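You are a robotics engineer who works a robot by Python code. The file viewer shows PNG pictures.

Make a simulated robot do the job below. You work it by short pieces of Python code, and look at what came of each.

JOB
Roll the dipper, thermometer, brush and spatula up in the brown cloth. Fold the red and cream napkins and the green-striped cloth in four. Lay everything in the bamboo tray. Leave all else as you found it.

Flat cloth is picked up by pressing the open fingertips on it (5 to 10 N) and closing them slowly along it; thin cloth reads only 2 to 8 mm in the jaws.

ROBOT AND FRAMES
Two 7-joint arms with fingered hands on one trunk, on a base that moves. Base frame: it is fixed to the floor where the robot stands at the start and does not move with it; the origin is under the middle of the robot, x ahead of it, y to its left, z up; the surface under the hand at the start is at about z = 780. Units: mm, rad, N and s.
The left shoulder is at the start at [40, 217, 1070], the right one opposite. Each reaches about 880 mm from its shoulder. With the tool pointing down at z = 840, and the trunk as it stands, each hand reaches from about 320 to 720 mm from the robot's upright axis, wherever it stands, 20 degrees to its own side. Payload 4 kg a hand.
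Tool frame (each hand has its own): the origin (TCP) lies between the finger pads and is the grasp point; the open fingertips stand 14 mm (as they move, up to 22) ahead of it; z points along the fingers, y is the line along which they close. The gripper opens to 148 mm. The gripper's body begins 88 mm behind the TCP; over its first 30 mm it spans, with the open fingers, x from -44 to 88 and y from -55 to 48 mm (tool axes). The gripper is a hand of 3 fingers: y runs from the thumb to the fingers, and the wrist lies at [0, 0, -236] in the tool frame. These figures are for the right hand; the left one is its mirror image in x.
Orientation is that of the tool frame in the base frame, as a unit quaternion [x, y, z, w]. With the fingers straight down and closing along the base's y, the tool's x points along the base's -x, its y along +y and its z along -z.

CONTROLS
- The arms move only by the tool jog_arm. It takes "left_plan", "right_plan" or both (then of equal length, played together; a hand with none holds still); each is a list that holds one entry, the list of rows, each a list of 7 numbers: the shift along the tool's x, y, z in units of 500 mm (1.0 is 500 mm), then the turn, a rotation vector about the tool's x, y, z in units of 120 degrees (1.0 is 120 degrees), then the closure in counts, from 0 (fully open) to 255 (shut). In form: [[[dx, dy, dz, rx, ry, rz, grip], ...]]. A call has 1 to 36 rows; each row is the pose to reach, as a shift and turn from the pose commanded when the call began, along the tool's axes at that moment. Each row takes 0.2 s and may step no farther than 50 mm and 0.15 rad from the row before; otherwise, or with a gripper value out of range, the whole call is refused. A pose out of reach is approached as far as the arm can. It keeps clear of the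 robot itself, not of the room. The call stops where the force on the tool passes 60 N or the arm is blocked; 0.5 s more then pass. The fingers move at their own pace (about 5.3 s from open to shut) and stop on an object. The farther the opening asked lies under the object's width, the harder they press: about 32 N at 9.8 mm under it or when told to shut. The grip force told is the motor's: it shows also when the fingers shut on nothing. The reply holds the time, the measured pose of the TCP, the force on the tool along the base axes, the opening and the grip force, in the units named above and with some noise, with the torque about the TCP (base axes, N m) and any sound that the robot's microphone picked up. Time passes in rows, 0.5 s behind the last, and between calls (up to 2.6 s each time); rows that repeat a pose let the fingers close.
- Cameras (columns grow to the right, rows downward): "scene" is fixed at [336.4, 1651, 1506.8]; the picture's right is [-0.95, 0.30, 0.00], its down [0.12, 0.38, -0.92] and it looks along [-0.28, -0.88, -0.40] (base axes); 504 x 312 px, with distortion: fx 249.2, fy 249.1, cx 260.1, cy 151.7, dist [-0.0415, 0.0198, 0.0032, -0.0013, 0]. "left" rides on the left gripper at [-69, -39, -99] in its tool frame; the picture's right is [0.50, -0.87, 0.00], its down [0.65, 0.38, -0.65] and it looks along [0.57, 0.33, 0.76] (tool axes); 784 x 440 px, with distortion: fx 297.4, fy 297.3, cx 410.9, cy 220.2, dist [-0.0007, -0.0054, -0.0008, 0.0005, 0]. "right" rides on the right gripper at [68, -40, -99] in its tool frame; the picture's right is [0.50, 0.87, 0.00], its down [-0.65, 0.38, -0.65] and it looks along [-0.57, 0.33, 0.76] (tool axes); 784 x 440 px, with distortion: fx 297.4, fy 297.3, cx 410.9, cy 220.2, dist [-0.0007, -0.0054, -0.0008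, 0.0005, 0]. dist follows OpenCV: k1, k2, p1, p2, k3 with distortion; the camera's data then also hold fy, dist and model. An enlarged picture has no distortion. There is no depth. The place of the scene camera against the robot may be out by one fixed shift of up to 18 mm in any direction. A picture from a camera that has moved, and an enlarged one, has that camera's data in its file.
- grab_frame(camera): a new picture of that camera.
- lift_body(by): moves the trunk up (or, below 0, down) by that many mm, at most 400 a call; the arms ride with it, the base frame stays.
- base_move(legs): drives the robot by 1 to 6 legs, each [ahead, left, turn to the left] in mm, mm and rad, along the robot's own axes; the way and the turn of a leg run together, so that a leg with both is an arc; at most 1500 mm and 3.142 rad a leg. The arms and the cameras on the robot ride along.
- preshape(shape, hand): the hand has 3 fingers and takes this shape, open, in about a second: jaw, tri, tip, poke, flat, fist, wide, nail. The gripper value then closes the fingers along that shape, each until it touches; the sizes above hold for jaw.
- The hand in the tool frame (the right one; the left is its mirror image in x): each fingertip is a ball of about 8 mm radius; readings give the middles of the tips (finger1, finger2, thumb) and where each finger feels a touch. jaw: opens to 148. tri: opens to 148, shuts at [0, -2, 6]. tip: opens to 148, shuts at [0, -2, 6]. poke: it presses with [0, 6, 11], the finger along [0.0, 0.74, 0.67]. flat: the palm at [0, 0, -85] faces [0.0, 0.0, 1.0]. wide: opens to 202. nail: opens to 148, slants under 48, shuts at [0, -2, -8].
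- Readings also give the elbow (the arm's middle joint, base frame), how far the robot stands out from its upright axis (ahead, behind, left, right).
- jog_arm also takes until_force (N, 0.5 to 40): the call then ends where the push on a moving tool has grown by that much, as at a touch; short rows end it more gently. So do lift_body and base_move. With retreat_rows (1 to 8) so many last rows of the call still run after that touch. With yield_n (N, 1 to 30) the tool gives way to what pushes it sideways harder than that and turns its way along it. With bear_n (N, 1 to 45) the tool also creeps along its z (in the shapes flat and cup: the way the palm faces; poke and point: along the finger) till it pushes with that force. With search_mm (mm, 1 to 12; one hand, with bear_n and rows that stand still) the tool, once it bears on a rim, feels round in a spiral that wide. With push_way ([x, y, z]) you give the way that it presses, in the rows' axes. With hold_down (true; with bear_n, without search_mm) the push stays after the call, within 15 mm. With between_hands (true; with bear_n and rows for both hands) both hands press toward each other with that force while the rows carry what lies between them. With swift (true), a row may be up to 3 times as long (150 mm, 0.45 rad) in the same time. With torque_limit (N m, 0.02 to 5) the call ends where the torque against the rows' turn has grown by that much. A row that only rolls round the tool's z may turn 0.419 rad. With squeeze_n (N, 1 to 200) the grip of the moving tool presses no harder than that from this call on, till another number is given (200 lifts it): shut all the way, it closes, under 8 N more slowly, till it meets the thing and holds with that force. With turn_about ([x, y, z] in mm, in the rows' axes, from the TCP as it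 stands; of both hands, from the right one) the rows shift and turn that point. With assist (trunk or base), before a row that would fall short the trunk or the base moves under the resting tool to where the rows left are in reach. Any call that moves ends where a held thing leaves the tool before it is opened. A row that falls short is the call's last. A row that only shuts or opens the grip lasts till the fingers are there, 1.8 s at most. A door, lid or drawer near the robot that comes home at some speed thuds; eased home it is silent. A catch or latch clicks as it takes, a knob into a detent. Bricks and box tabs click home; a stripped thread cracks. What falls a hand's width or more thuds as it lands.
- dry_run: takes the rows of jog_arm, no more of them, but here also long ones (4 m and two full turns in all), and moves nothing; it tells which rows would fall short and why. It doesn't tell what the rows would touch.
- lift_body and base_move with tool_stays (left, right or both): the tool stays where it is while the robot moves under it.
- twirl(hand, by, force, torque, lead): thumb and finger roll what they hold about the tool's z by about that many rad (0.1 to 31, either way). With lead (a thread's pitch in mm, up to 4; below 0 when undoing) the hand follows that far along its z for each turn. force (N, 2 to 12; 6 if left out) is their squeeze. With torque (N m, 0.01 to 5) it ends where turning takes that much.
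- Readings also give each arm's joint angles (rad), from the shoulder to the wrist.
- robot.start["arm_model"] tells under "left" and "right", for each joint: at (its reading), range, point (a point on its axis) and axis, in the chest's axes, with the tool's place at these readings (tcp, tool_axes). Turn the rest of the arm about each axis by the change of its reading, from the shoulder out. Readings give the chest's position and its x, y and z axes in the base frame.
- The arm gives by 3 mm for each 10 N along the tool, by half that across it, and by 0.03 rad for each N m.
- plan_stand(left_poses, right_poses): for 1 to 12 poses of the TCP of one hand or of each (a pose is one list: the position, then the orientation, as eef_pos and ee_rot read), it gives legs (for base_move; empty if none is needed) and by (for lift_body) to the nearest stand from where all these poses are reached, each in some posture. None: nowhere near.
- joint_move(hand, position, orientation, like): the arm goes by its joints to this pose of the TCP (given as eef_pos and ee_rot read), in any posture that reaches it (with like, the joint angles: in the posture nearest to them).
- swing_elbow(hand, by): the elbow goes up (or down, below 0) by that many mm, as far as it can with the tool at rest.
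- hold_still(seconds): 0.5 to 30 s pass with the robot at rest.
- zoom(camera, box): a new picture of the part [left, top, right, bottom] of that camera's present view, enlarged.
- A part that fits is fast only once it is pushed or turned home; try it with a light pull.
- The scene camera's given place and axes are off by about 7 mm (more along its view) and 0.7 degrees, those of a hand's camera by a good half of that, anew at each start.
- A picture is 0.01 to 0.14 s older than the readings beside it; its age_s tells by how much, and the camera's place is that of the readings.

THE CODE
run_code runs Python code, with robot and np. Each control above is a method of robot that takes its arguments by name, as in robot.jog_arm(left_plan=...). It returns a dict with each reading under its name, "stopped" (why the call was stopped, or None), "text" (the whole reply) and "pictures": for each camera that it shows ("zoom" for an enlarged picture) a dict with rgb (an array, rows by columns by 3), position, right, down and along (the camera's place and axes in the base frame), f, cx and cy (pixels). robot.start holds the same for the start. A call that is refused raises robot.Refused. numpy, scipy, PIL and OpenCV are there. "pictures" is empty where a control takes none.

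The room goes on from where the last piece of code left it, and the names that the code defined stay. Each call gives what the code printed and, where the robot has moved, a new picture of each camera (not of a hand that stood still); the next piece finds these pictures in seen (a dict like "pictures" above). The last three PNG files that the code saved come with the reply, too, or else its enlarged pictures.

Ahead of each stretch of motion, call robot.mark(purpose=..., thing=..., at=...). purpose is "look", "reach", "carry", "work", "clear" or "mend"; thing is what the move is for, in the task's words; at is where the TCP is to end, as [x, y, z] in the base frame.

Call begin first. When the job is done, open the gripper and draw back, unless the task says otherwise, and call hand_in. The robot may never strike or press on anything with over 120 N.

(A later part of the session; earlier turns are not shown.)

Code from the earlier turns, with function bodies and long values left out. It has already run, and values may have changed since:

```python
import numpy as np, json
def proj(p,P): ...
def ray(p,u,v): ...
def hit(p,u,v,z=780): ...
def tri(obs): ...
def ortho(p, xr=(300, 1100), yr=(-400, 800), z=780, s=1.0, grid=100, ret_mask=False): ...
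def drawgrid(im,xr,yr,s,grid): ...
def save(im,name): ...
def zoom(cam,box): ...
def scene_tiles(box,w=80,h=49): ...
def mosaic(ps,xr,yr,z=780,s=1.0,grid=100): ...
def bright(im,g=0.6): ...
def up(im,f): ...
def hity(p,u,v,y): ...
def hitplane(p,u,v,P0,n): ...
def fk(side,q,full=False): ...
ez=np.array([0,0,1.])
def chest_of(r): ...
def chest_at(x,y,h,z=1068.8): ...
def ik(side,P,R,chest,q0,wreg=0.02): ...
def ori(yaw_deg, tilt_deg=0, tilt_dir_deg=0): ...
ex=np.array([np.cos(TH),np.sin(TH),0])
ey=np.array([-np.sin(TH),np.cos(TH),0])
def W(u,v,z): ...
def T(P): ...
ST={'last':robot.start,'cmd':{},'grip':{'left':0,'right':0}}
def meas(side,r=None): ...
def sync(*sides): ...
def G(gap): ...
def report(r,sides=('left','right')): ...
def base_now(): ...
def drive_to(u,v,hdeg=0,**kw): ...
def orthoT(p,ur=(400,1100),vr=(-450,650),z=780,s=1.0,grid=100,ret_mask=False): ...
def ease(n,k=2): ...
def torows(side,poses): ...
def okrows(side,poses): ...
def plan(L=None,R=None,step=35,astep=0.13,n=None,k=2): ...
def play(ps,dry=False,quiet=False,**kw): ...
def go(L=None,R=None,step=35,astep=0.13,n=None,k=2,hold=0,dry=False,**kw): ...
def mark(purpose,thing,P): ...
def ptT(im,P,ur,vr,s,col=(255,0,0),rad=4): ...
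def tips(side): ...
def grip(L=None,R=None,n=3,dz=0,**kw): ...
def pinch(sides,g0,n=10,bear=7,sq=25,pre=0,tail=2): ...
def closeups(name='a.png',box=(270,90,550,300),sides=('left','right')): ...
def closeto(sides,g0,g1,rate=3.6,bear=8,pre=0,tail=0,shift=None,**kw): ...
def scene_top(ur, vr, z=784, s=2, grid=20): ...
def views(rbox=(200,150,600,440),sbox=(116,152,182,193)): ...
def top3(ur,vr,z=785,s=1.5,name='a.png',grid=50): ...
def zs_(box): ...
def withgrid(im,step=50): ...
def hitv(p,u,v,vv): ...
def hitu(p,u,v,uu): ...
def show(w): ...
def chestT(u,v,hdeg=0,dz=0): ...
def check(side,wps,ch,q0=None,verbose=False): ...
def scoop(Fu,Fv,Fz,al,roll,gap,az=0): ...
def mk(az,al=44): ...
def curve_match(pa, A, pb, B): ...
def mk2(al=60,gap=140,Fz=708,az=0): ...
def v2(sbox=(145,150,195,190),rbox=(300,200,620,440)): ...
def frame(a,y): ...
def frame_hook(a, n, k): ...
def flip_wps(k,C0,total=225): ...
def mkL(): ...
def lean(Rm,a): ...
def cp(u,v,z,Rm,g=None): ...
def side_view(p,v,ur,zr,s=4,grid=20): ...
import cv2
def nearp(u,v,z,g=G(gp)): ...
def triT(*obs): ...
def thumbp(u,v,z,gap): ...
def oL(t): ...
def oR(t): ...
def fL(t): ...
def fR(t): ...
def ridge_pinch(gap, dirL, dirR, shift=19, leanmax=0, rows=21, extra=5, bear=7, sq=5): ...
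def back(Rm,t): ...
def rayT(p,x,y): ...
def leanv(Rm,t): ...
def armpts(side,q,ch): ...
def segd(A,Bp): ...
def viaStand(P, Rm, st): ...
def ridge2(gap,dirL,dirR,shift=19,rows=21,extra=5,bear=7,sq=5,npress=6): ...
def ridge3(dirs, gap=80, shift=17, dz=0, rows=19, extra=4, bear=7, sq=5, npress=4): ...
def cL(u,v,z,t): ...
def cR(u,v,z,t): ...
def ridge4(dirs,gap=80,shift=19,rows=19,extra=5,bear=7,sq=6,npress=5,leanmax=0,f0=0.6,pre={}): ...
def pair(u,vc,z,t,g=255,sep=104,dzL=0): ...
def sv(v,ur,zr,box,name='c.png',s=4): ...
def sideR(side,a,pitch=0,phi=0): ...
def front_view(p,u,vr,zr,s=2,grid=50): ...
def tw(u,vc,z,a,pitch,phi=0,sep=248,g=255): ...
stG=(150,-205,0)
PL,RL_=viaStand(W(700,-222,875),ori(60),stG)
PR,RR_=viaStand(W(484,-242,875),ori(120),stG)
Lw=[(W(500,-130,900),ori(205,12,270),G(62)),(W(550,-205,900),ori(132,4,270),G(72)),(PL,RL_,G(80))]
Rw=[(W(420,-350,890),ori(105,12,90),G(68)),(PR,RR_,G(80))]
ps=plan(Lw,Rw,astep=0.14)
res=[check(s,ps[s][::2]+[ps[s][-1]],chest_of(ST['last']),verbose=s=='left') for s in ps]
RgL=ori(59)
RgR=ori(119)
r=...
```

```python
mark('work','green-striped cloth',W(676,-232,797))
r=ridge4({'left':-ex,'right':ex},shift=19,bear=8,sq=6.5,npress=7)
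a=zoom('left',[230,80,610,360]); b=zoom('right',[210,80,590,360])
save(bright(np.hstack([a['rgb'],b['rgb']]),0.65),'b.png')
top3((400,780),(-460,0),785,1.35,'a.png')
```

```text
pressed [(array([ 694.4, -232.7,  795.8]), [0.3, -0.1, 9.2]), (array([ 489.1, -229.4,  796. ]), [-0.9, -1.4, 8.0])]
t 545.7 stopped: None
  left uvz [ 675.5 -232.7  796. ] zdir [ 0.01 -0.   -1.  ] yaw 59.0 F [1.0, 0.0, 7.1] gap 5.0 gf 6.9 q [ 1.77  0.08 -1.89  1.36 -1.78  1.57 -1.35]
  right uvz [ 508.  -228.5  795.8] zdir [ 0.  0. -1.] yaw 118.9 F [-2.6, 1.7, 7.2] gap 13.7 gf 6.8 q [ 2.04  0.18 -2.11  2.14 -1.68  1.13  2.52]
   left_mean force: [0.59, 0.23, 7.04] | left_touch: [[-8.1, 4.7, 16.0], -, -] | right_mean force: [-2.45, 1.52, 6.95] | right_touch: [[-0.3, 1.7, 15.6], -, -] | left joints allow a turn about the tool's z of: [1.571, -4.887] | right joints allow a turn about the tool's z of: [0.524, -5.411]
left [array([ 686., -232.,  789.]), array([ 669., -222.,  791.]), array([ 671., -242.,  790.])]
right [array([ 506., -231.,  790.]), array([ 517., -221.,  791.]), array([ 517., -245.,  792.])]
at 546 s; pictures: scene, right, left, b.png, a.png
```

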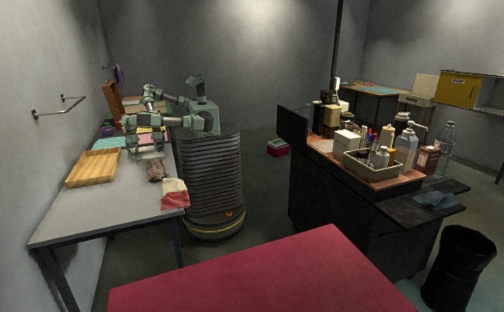

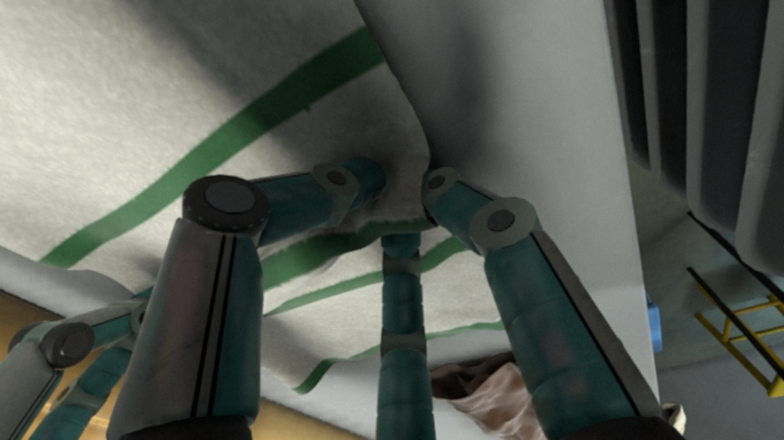

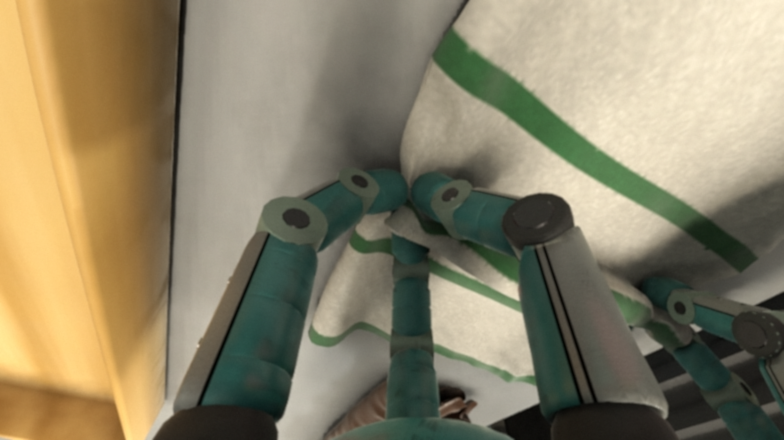

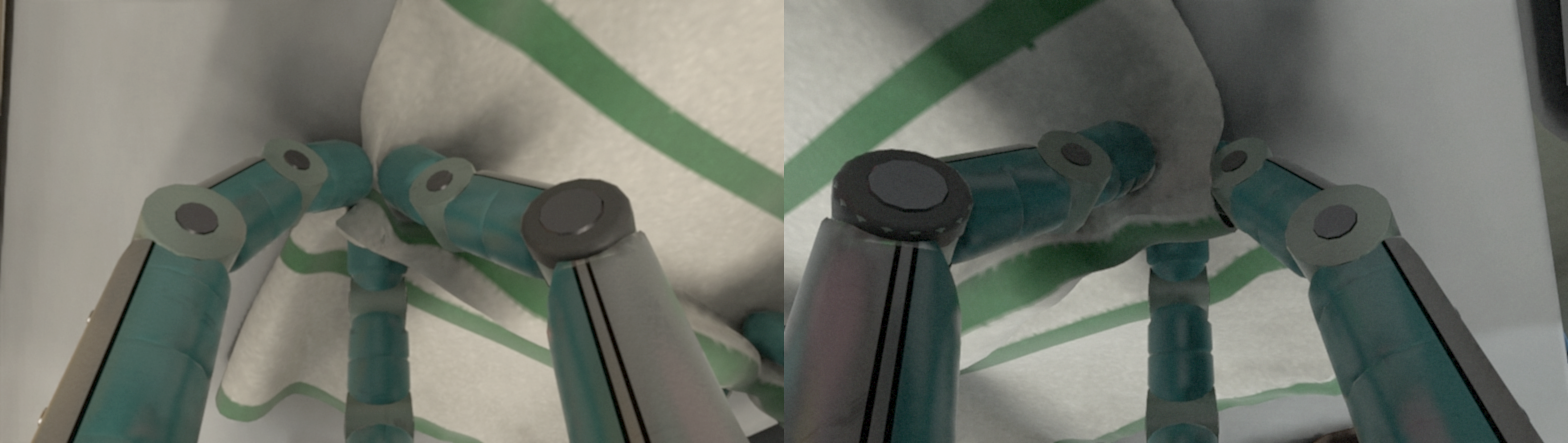

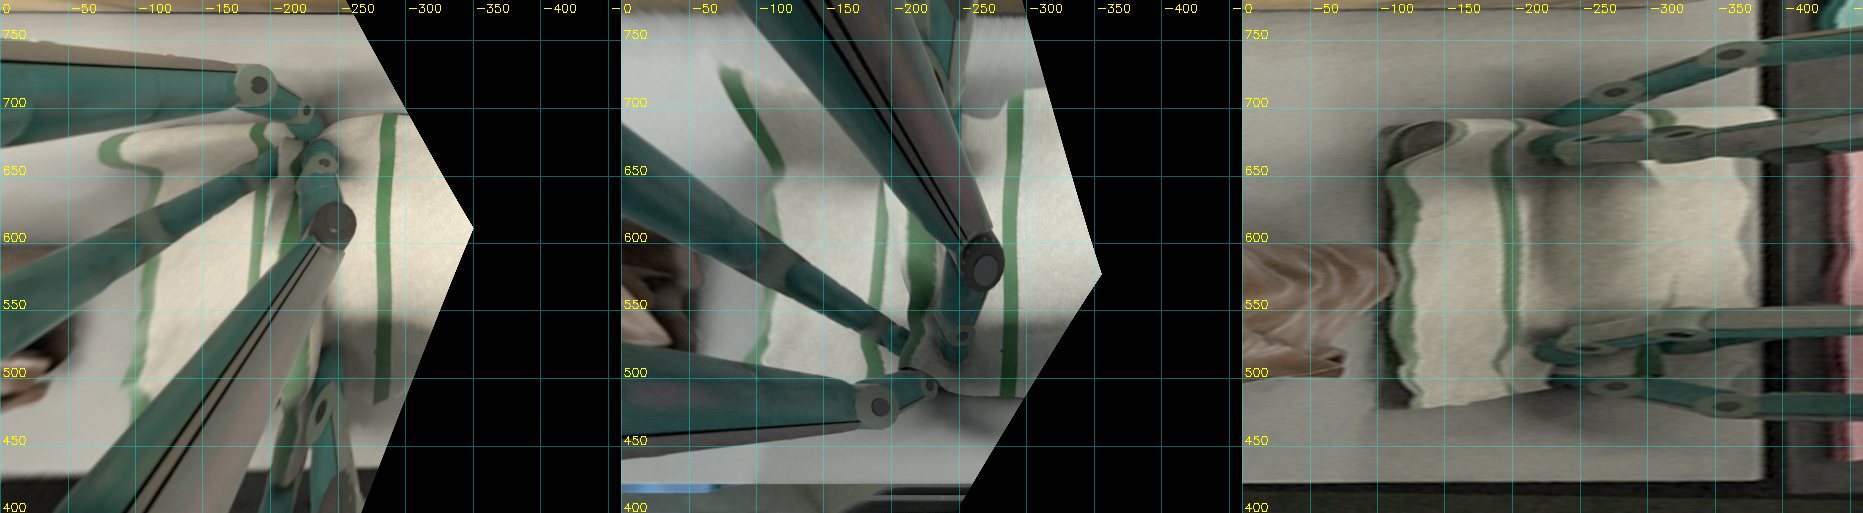

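```python
def pairG(u,v,z,rot,t,sep=167.5,g=255,dzR=0):
    # rot 0: left hand far, right near; rot 90: side by side. t: lean back about v
    d=np.cos(np.radians(rot))*ex+np.sin(np.radians(rot))*ey; C=W(u,v,z)
    Rl=back(ori(60+rot),t); Rr=back(ori(120+rot),t)
    return (C+d*sep/2-6*Rl[:,2],Rl,g),(C-d*sep/2+dzR*ez-6*Rr[:,2],Rr,g)
PL0,RL0=ST['cmd']['left']; PR0,RR0=ST['cmd']['right']
wp=[pairG(592,-230,850,0,0),pairG(598,-228,930,0,0)]
Lw=[(PL0+W(0,0,14),RL0,255)]+[w[0] for w in wp]; Rw=[(PR0+W(0,0,14),RR0,255)]+[w[1] for w in wp]
mark('work','green-striped cloth',Lw[-1][0])
r=go(L=Lw,R=Rw,step=14,squeeze_n=10)
c=zs_([120,115,185,170]); save(bright(cv2.resize(c['rgb'],None,fx=2.5,fy=2.5,interpolation=cv2.INTER_CUBIC),0.7),'c.png')
```

```text
off left [-0.1  0.1 -4.9]
  off right [ 0.2 -1.  -4.5]
t 548.8 stopped: None
  left uvz [ 681.6 -227.9  931.1] zdir [-0.  0. -1.] yaw 60.1 F [-0.5, -0.4, -0.5] gap 5.3 gf 9.7 q [ 2.    0.07 -1.85  1.24 -1.65  1.8  -1.56]
  right uvz [ 514.4 -229.   931.5] zdir [-0.  0. -1.] yaw 119.8 F [-0.1, -0.7, -1.3] gap 12.3 gf 9.4 q [ 2.27  0.27 -1.93  2.03 -1.39  1.4   2.17]
   left joints allow a turn about the tool's z of: [1.396, -4.538] | right joints allow a turn about the tool's z of: [0.873, -5.061]
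at 549 s; pictures: scene, right, left, c.png
```

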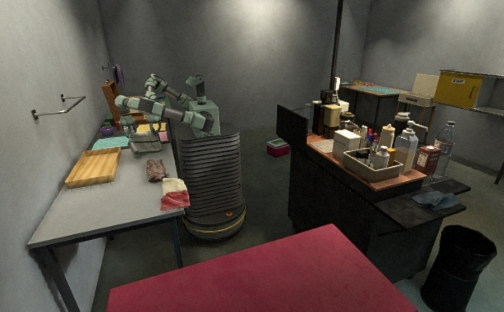

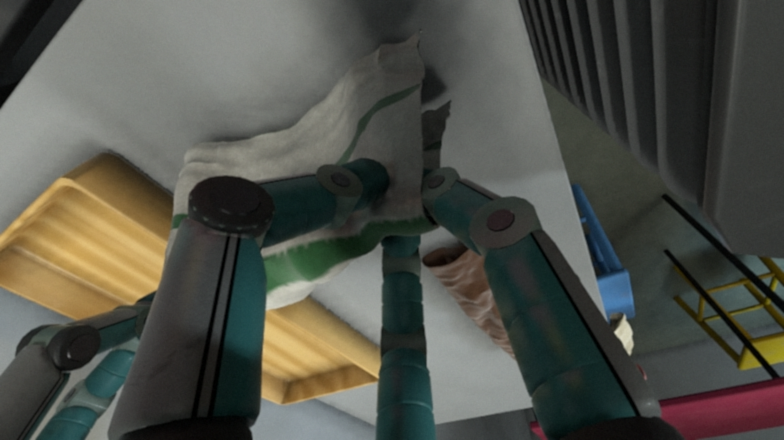

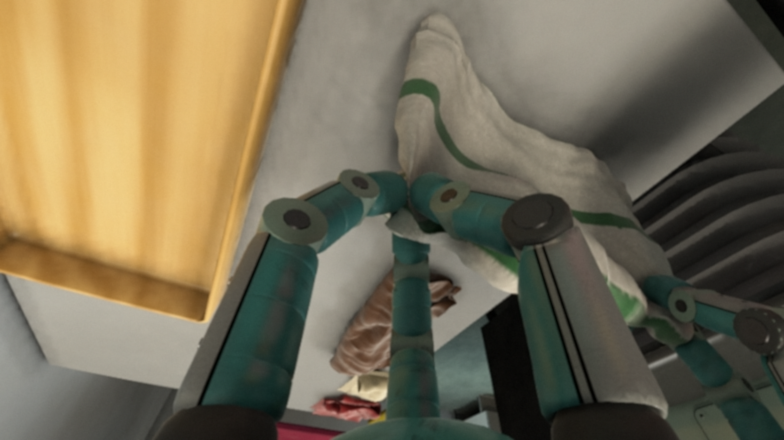

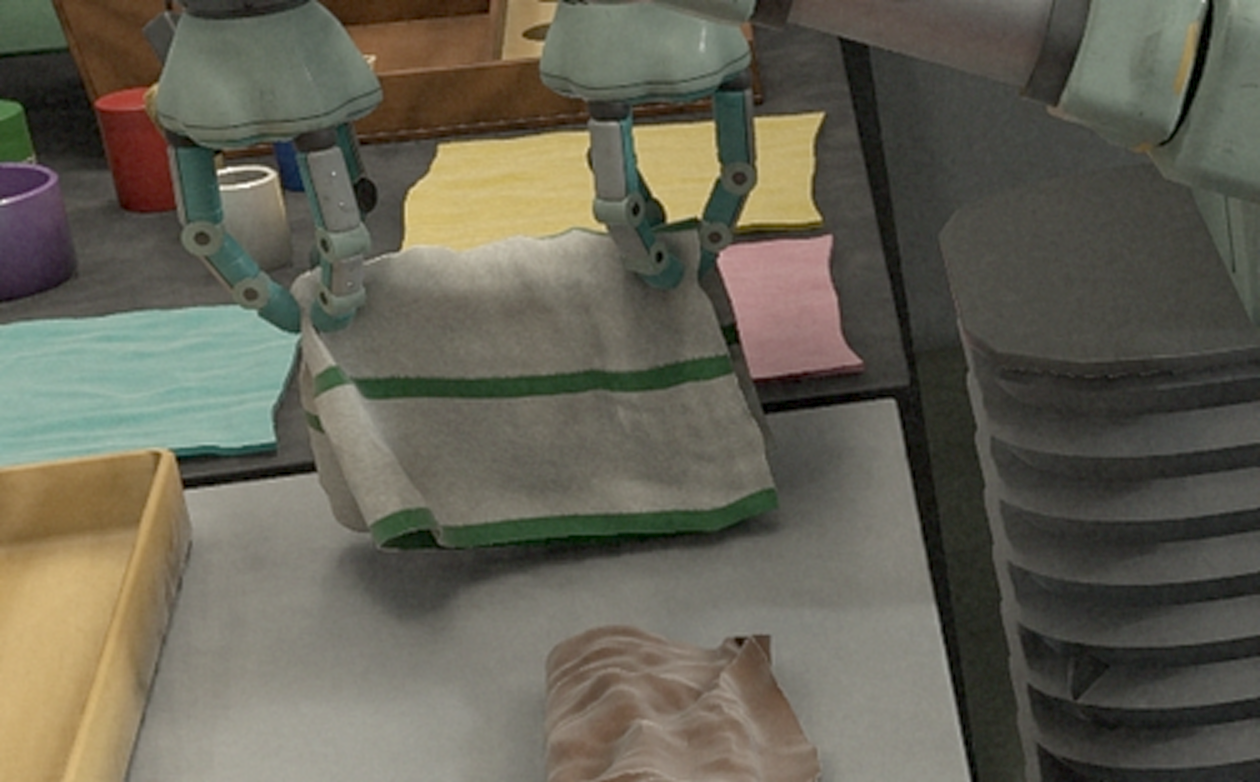

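```python
wp=[pairG(650,-215,965,35,10),pairG(740,-195,980,72,30),pairG(860,-180,980,90,52),pairG(955,-180,972,90,68)]
Lw=[w[0] for w in wp]; Rw=[w[1] for w in wp]
ps=plan(Lw,Rw,step=25,astep=0.11)
res=[check(s,ps[s][::2]+[ps[s][-1]],chest_of(ST['last']),verbose=True) for s in ps]; print(res)
r=play(ps,dry=True)
if 'every row is in reach' in r['text']:
    mark('carry','green-striped cloth',Lw[-1][0])
    r=play(ps)
    p=sv(-90,(760,1080),(770,1030),[50,110,125,180],'b.png',s=3)
```

```text
[ 2.    0.08 -1.86  1.23 -1.65  1.79 -1.54] 0.0 0.0 elbow [ 526.    9. 1177.]
   [ 2.02  0.13 -1.85  1.27 -1.68  1.78 -1.37] 0.0 0.0 elbow [ 522.   27. 1185.]
   [ 2.04  0.18 -1.85  1.3  -1.71  1.76 -1.18] 0.0 0.0 elbow [ 517.   45. 1193.]
   [ 2.06  0.21 -1.85  1.33 -1.75  1.74 -0.98] 0.0 0.0 elbow [ 513.   59. 1198.]
   [ 2.06  0.29 -1.82  1.42 -1.82  1.68 -0.73] 0.0 0.0 elbow [ 509.   85. 1197.]
   [ 2.06  0.35 -1.81  1.51 -1.91  1.63 -0.48] 0.0 0.0 elbow [ 504.  107. 1194.]
   [ 2.05  0.39 -1.8   1.57 -2.02  1.59 -0.24] 0.0 0.0 elbow [ 502.  121. 1190.]
   [ 2.03  0.42 -1.79  1.62 -2.16  1.55 -0.01] 0.0 0.0 elbow [ 502.  133. 1180.]
   [ 1.96  0.45 -1.77  1.62 -2.35  1.46  0.2 ] 0.0 0.0 elbow [ 507.  142. 1159.]
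   [ 1.88  0.44 -1.76  1.57 -2.55  1.38  0.39] 0.0 0.0 elbow [ 518.  138. 1134.]
   [ 1.81  0.4  -1.76  1.46 -2.7   1.26  0.47] 0.0 0.0 elbow [ 528.  127. 1110.]
   [ 1.73  0.36 -1.75  1.32 -2.83  1.13  0.54] 0.0 0.0 elbow [ 538.  111. 1085.]
   [ 1.74  0.34 -1.8   1.29 -2.83  1.08  0.6 ] 0.0 0.0 elbow [ 539.  105. 1088.]
   [ 2.27  0.27 -1.94  2.01 -1.4   1.41  2.11] 0.0 0.0 elbow [ 470. -493. 1258.]
   [ 2.3   0.29 -1.95  2.   -1.43  1.44  1.89] 0.0 0.0 elbow [ 461. -502. 1265.]
   [ 2.33  0.32 -1.97  1.97 -1.47  1.46  1.63] 0.0 0.0 elbow [ 454. -513. 1270.]
   [ 2.34  0.34 -1.99  1.93 -1.52  1.45  1.38] 0.0 0.0 elbow [ 451. -519. 1271.]
   [ 2.35  0.32 -2.03  1.89 -1.6   1.42  1.2 ] 0.0 0.0 elbow [ 449. -513. 1275.]
   [ 2.35  0.31 -2.07  1.84 -1.68  1.36  1.02] 0.0 0.0 elbow [ 452. -510. 1273.]
   [ 2.32  0.31 -2.11  1.79 -1.77  1.27  0.85] 0.0 0.0 elbow [ 458. -509. 1266.]
   [ 2.29  0.27 -2.16  1.72 -1.89  1.19  0.8 ] 0.0 0.0 elbow [ 468. -497. 1258.]
   [ 2.24  0.22 -2.2   1.62 -2.02  1.1   0.78] 0.0 0.0 elbow [ 483. -480. 1244.]
   [ 2.17  0.18 -2.24  1.51 -2.17  1.    0.77] 0.0 0.0 elbow [ 498. -466. 1224.]
   [ 2.08  0.15 -2.26  1.38 -2.37  0.94  0.88] 0.0 0.0 elbow [ 516. -455. 1195.]
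   [ 1.98  0.12 -2.27  1.24 -2.55  0.89  0.98] 0.0 0.0 elbow [ 531. -443. 1162.]
   [ 1.96  0.11 -2.26  1.2  -2.59  0.88  1.  ] 0.0 0.0 elbow [ 534. -440. 1154.]
[(np.float64(0.0), np.float64(0.03)), (np.float64(0.0), np.float64(0.28))]
DRY 24 every row is in reach
left fingertips at the last pose, as now bent (base frame): [[959.0, -18.0, 971.0], [955.0, -35.0, 962.0], [961.0, -32.0, 979.0]]
right fingertips at the last pose, as now bent (base frame): [[973.0, -196.0, 975.0], [968.0, -187.0, 967.0], [975.0, -185.0, 987.0]]
t 556.3 stopped: None
  left uvz [949.4 -96.2 974.8] zdir [ 0.93 -0.   -0.38] yaw 123.2 F [1.2, 0.5, -1.9] gap 5.0 gf 9.7 q [ 1.75  0.35 -1.78  1.32 -2.85  1.11  0.59]
  right uvz [ 949.5 -263.   973.9] zdir [ 0.93 -0.   -0.38] yaw 236.8 F [-1.8, -0.5, -0.2] gap 10.9 gf 9.3 q [ 1.98  0.11 -2.28  1.24 -2.59  0.89  1.02]
   left joints allow a turn about the tool's z of: [4.189, -2.443] | right joints allow a turn about the tool's z of: [2.443, -4.189]
at 556 s; pictures: scene, right, left, b.png
```

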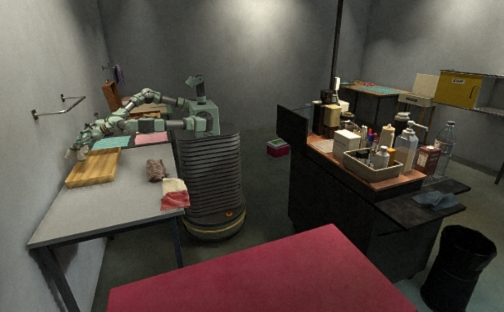

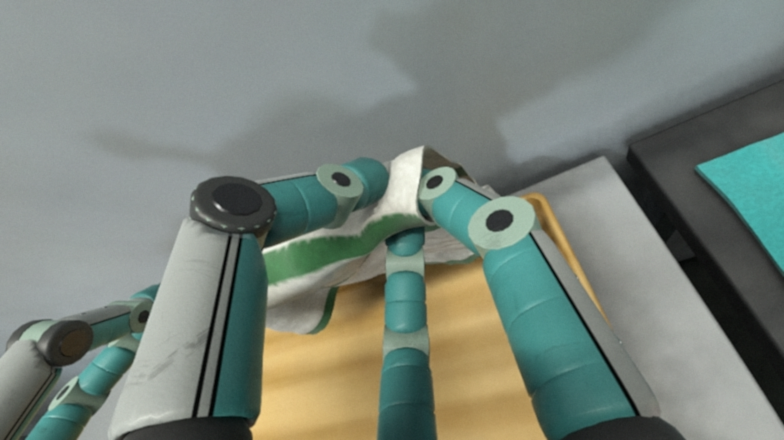

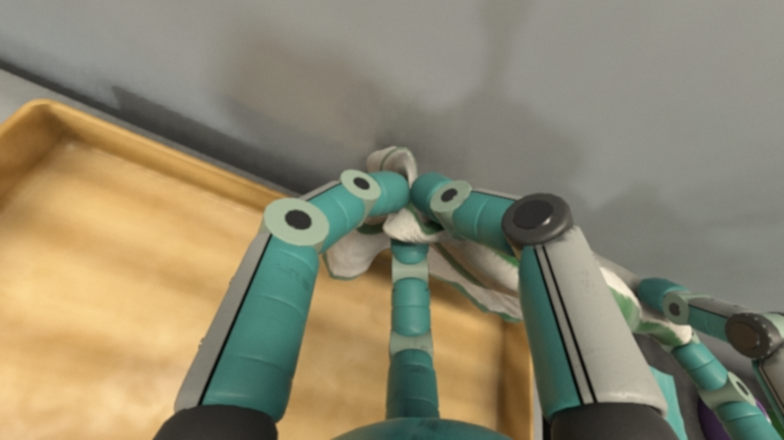

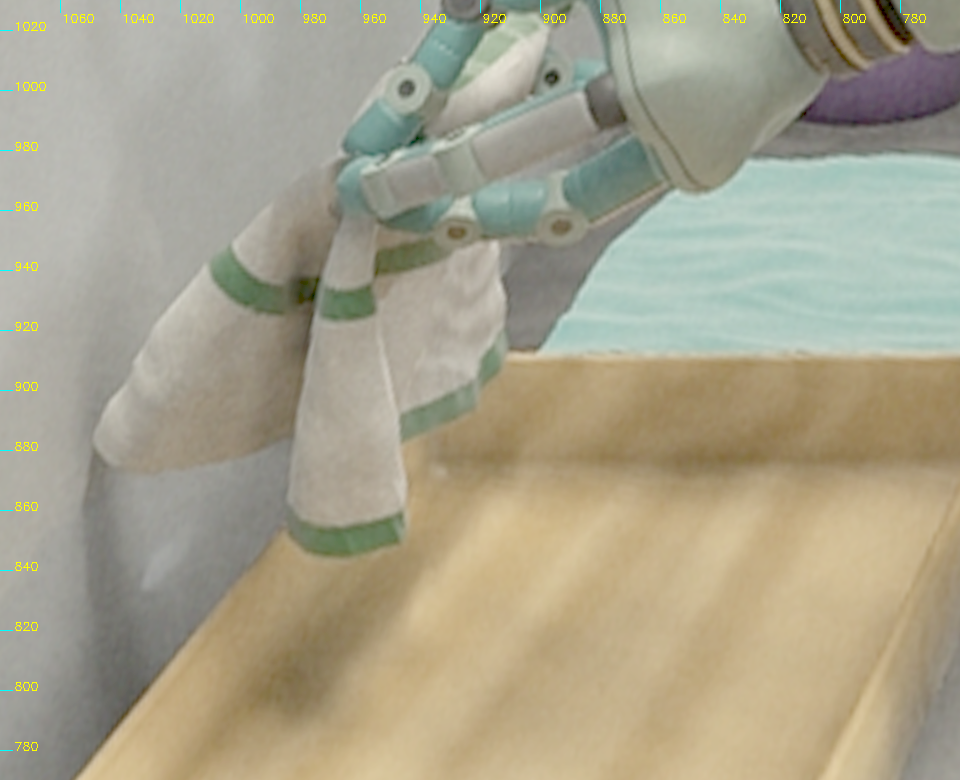

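```python
pl=robot.grab_frame(camera='left')['pictures']['left'];pr=robot.grab_frame(camera='right')['pictures']['right']
ps_=zs_([55,138,130,195])
ims=[np.hstack([orthoT(p,(740,1080),(-380,180),z=z,s=1.1,grid=50) for p in (pl,pr,ps_)]) for z in (830,788)]
save(bright(np.vstack(ims),0.8),'a.png')
save(bright(cv2.resize(ps_['rgb'],None,fx=2.5,fy=2.5,interpolation=cv2.INTER_CUBIC),0.7),'c.png')
```

```text
at 557 s; pictures: a.png, c.png
```

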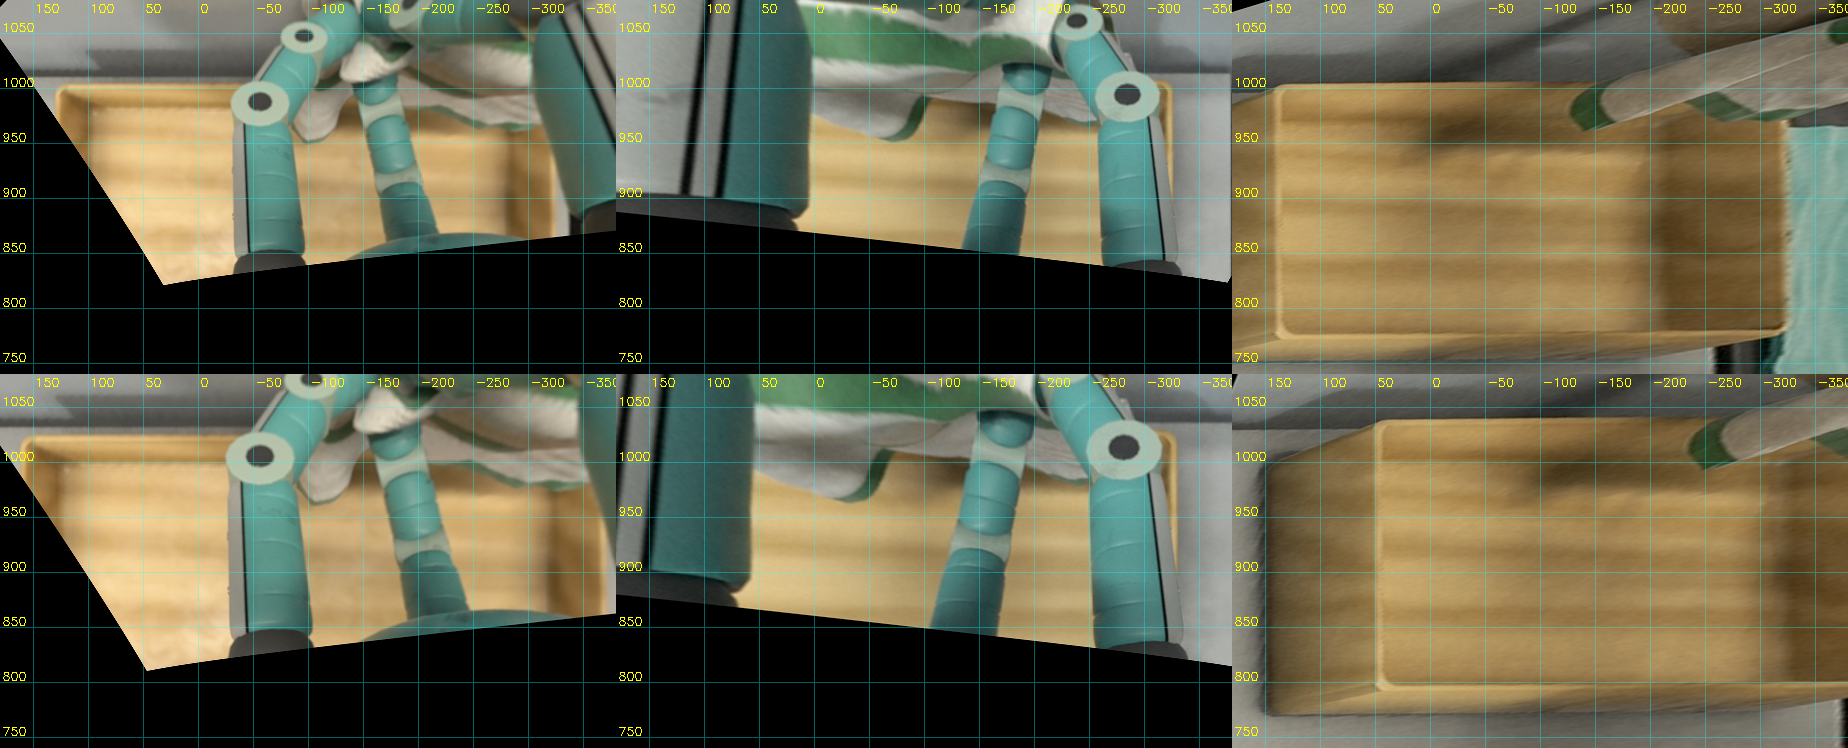

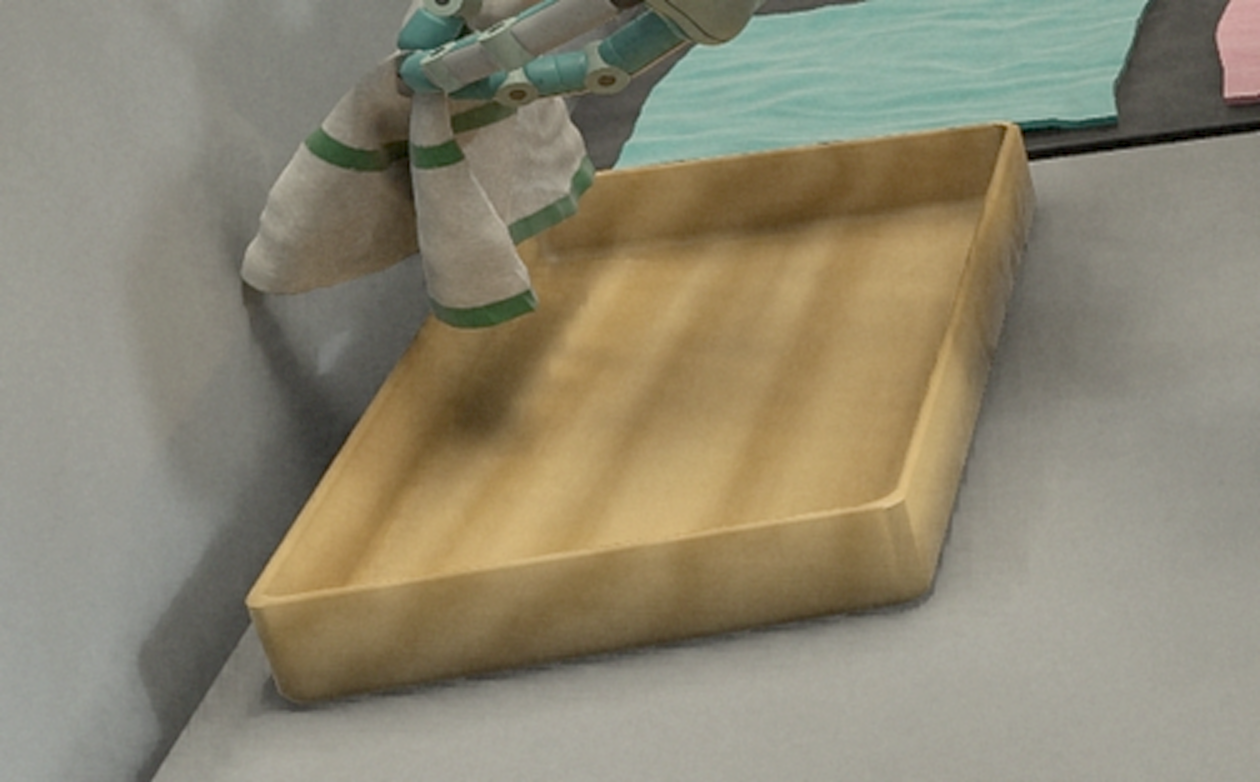

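```python
wp=[pairG(946,-190,932,90,68),pairG(927,-193,912,90,68),pairG(903,-193,890,90,65)]
Lw=[w[0] for w in wp]; Rw=[w[1] for w in wp]
r=go(L=Lw,R=Rw,dry=True,step=20)
if 'every row is in reach' in r['text']:
    mark('work','green-striped cloth',W(866,-109,835))
    r=go(L=Lw,R=Rw,step=20)
    ps_=zs_([55,135,125,185]); save(bright(cv2.resize(ps_['rgb'],None,fx=2.5,fy=2.5,interpolation=cv2.INTER_CUBIC),0.7),'c.png')
    a=zoom('left',[250,80,620,360]); b=zoom('right',[230,80,600,360])
    save(bright(np.hstack([a['rgb'],b['rgb']]),0.75),'b.png')
```

```text
DRY 8 every row is in reach
left fingertips at the last pose, as now bent (base frame): [[908.0, -36.0, 889.0], [903.0, -50.0, 881.0], [911.0, -49.0, 897.0]]
right fingertips at the last pose, as now bent (base frame): [[922.0, -213.0, 893.0], [917.0, -205.0, 884.0], [925.0, -202.0, 905.0]]
t 558.9 stopped: None
  left uvz [ 897.6 -108.7  893.4] zdir [ 0.91  0.   -0.42] yaw 126.5 F [1.8, 0.8, -2.1] gap 5.0 gf 10.4 q [ 1.94  0.24 -2.33  1.55 -2.87  1.05  1.22]
  right uvz [ 897.8 -276.   892.3] zdir [ 0.9  -0.   -0.43] yaw 233.4 F [-1.5, -0.5, 0.5] gap 10.9 gf 9.6 q [ 1.93  0.18 -2.31  1.51 -2.83  1.06  1.2 ]
   left joints allow a turn about the tool's z of: [4.363, -1.745] | right joints allow a turn about the tool's z of: [1.92, -4.363]
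at 559 s; pictures: scene, right, left, c.png, b.png
```

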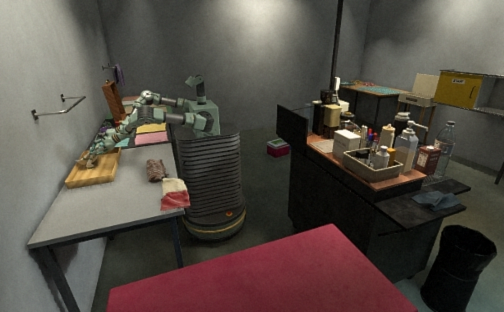

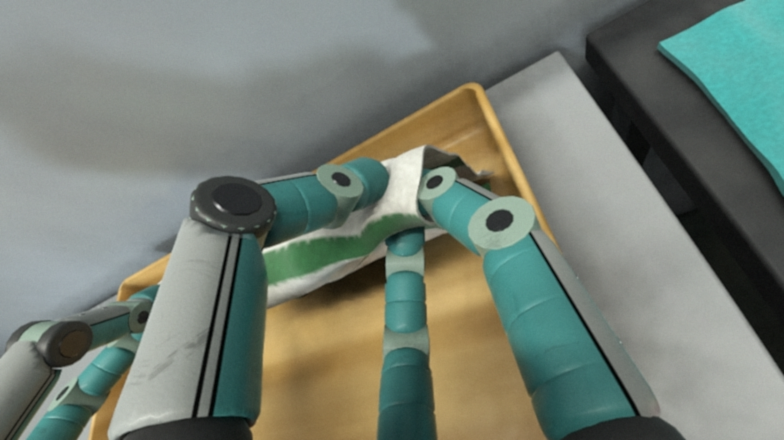

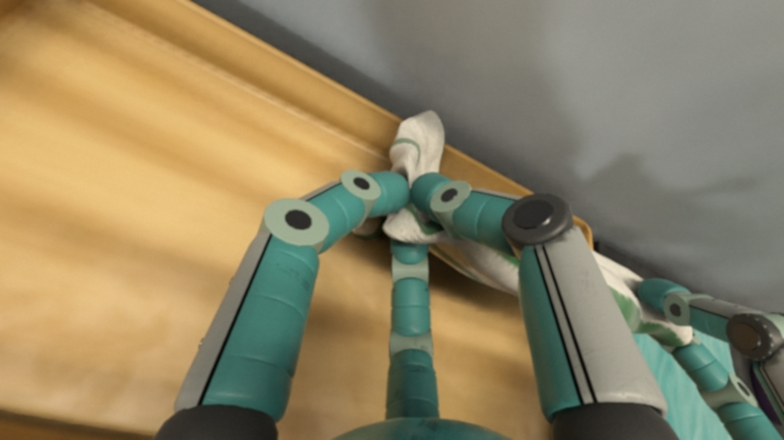

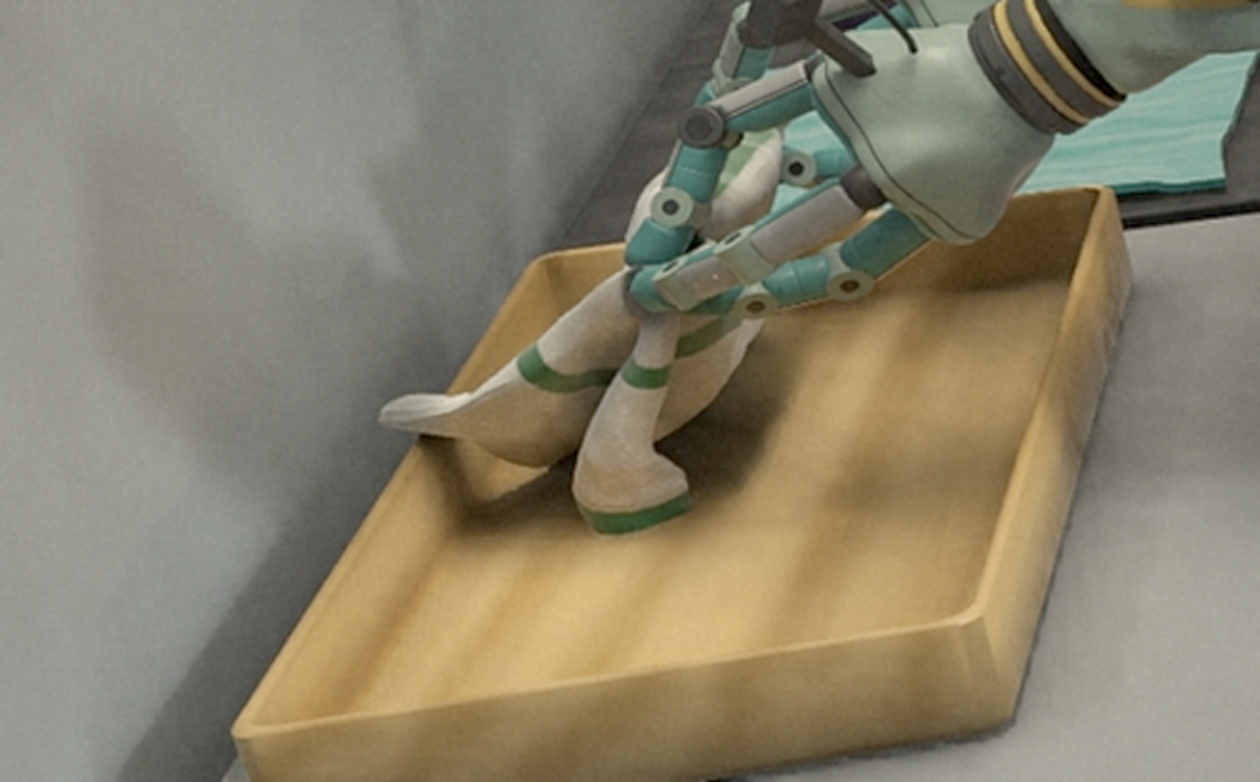

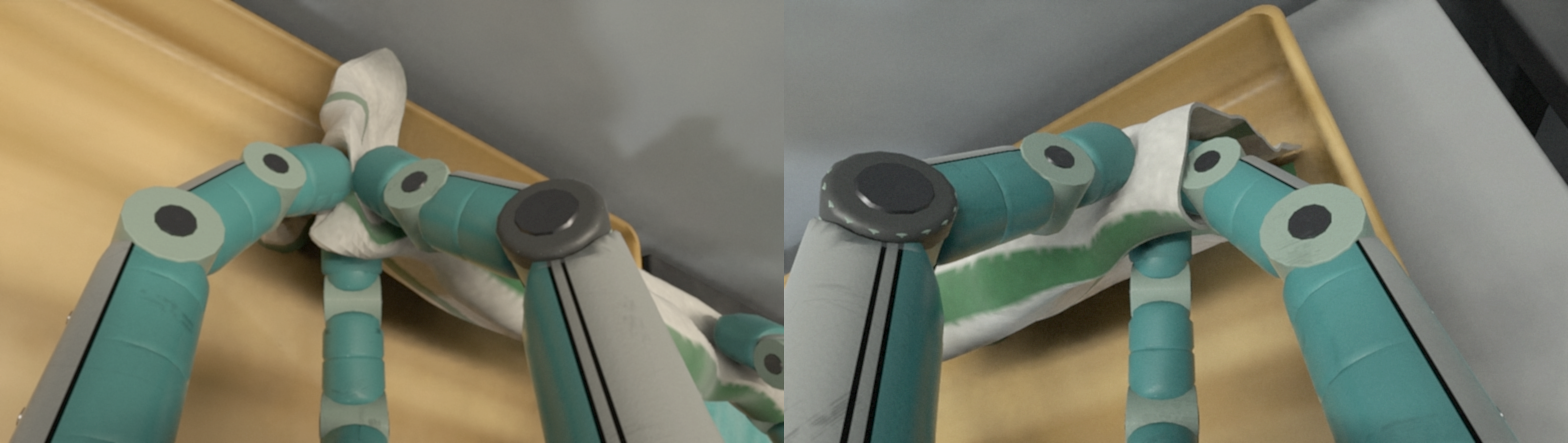

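```python
Lw=[cp(908,-111,920,back(ori(150),86),255)]; Rw=[cp(906,-276,892,back(ori(210),72),255)]
r=go(L=Lw,R=Rw,dry=True,step=15,astep=0.09)
if 'every row is in reach' in r['text']:
    mark('mend','green-striped cloth',Lw[-1][0])
    r=go(L=Lw,R=Rw,step=15,astep=0.09)
    p=sv(-90,(760,1080),(770,990),[50,125,125,185],'b.png',s=3.5)
```

```text
DRY 7 left hand would fall short: row 2, 3, 4, 5, 6, 7 (row 2: joint 3, 5 at its end (1 is at the shoulder); short by 4.0 mm and 0.052 rad; another posture of the arm reaches the last pose; with assist the robot looks for a place from which the rows are in reach)
right hand would fall short: row 6, 7 (row 6: joint 3, 5 at its end (1 is at the shoulder); short by 2.0 mm and 0.052 rad; another posture of the arm reaches the last pose; with assist the robot looks for a place from which the rows are in reach)
left fingertips at the last pose, as now bent (base frame): [[914.0, -37.0, 919.0], [912.0, -52.0, 910.0], [913.0, -50.0, 928.0]]
right fingertips at the last pose, as now bent (base frame): [[925.0, -212.0, 895.0], [921.0, -204.0, 885.0], [926.0, -201.0, 908.0]]
at 559 s; pictures: scene
```

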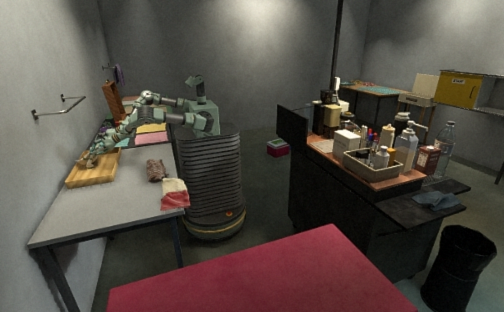

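```python
Lw=[cp(906,-111,920,back(ori(150),67),255)]
r=go(L=Lw,dry=True,step=12,astep=0.09)
if 'every row is in reach' in r['text']:
    mark('mend','green-striped cloth',Lw[-1][0])
    r=go(L=Lw,step=12,astep=0.09)
    p=sv(-90,(760,1080),(770,990),[50,125,125,185],'b.png',s=3.5)
```

```text
DRY 5 every row is in reach
left fingertips at the last pose, as now bent (base frame): [[911.0, -37.0, 919.0], [907.0, -52.0, 911.0], [913.0, -50.0, 927.0]]
t 560.5 stopped: None
  left uvz [ 900.5 -110.5  922.9] zdir [ 0.92  0.   -0.39] yaw 124.7 F [1.6, 0.5, -2.1] gap 5.0 gf 9.4 q [ 1.98  0.25 -2.31  1.55 -2.86  1.05  1.19]
   left joints allow a turn about the tool's z of: [4.363, -1.92]
at 560 s; pictures: scene, left, b.png
```

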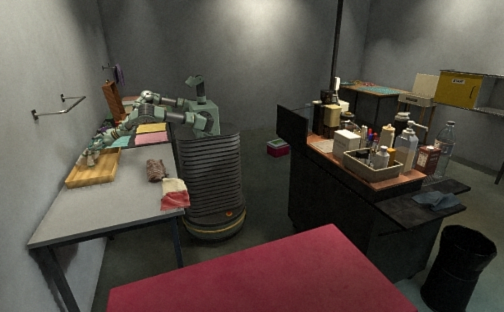

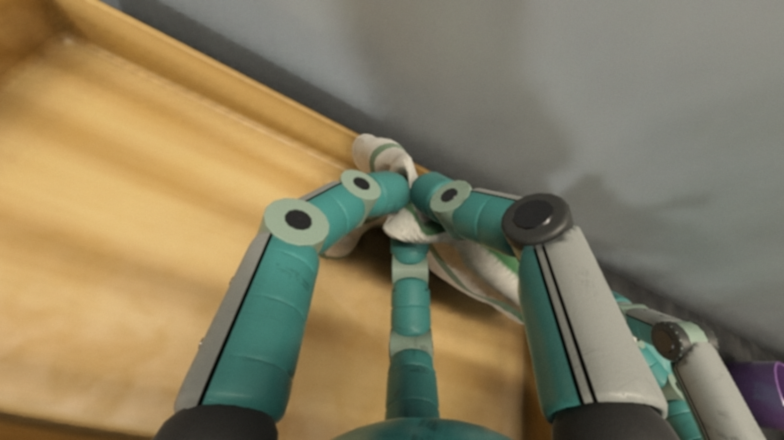

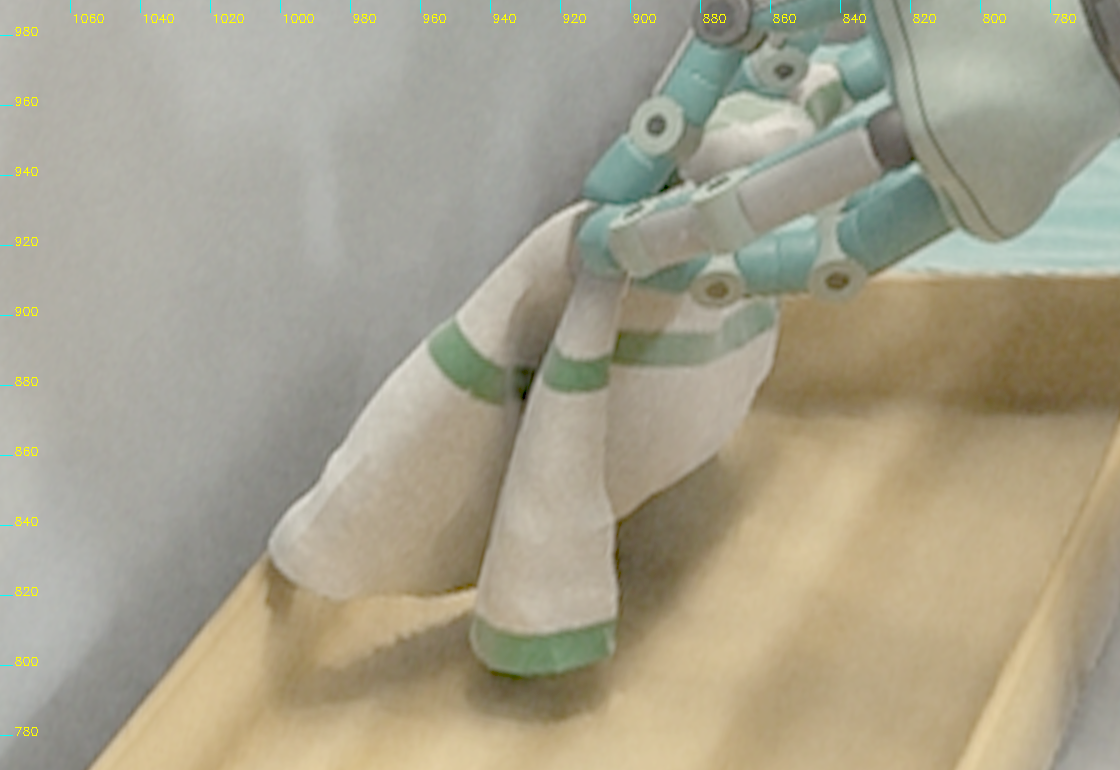

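```python
def bl(u,z,t,v=-110,g=255): return cp(u,v,z,back(ori(150),t),g)
def br(u,z,t,v=-276,g=255): return cp(u,v,z,back(ori(210),t),g)
ps={'left':[bl(853,906,63),bl(842,877,56),bl(850,862,50),bl(850,862,50)],'right':[br(862,885,61),br(847,870,55),br(851,860,50),br(851,860,50)]}
r=play(ps,dry=True)
if 'every row is in reach' in r['text']:
    mark('work','green-striped cloth',ps['left'][-1][0])
    r=play(ps,swift=True)
    p=sv(-90,(760,1080),(770,990),[50,125,125,185],'b.png',s=3.5)
```

```text
DRY 4 every row is in reach
left fingertips at the last pose, as now bent (base frame): [[855.0, -40.0, 861.0], [848.0, -55.0, 855.0], [859.0, -53.0, 869.0]]
right fingertips at the last pose, as now bent (base frame): [[871.0, -216.0, 863.0], [864.0, -209.0, 855.0], [877.0, -205.0, 873.0]]
t 563.1 stopped: None
  left uvz [ 844.9 -109.6  866.3] zdir [ 0.76  0.   -0.65] yaw 138.1 F [1.3, 0.3, -1.3] gap 5.0 gf 10.1 q [ 2.    0.27 -2.3   1.64 -2.51  1.    1.01]
  right uvz [ 846.8 -275.1  863.6] zdir [ 0.76 -0.   -0.64] yaw 221.9 F [-1.9, -0.4, 0.0] gap 10.9 gf 10.2 q [ 1.98  0.21 -2.29  1.6  -2.48  1.01  1.01]
   left joints allow a turn about the tool's z of: [4.189, -2.618] | right joints allow a turn about the tool's z of: [2.618, -4.189]
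at 563 s; pictures: scene, right, left, b.png
```

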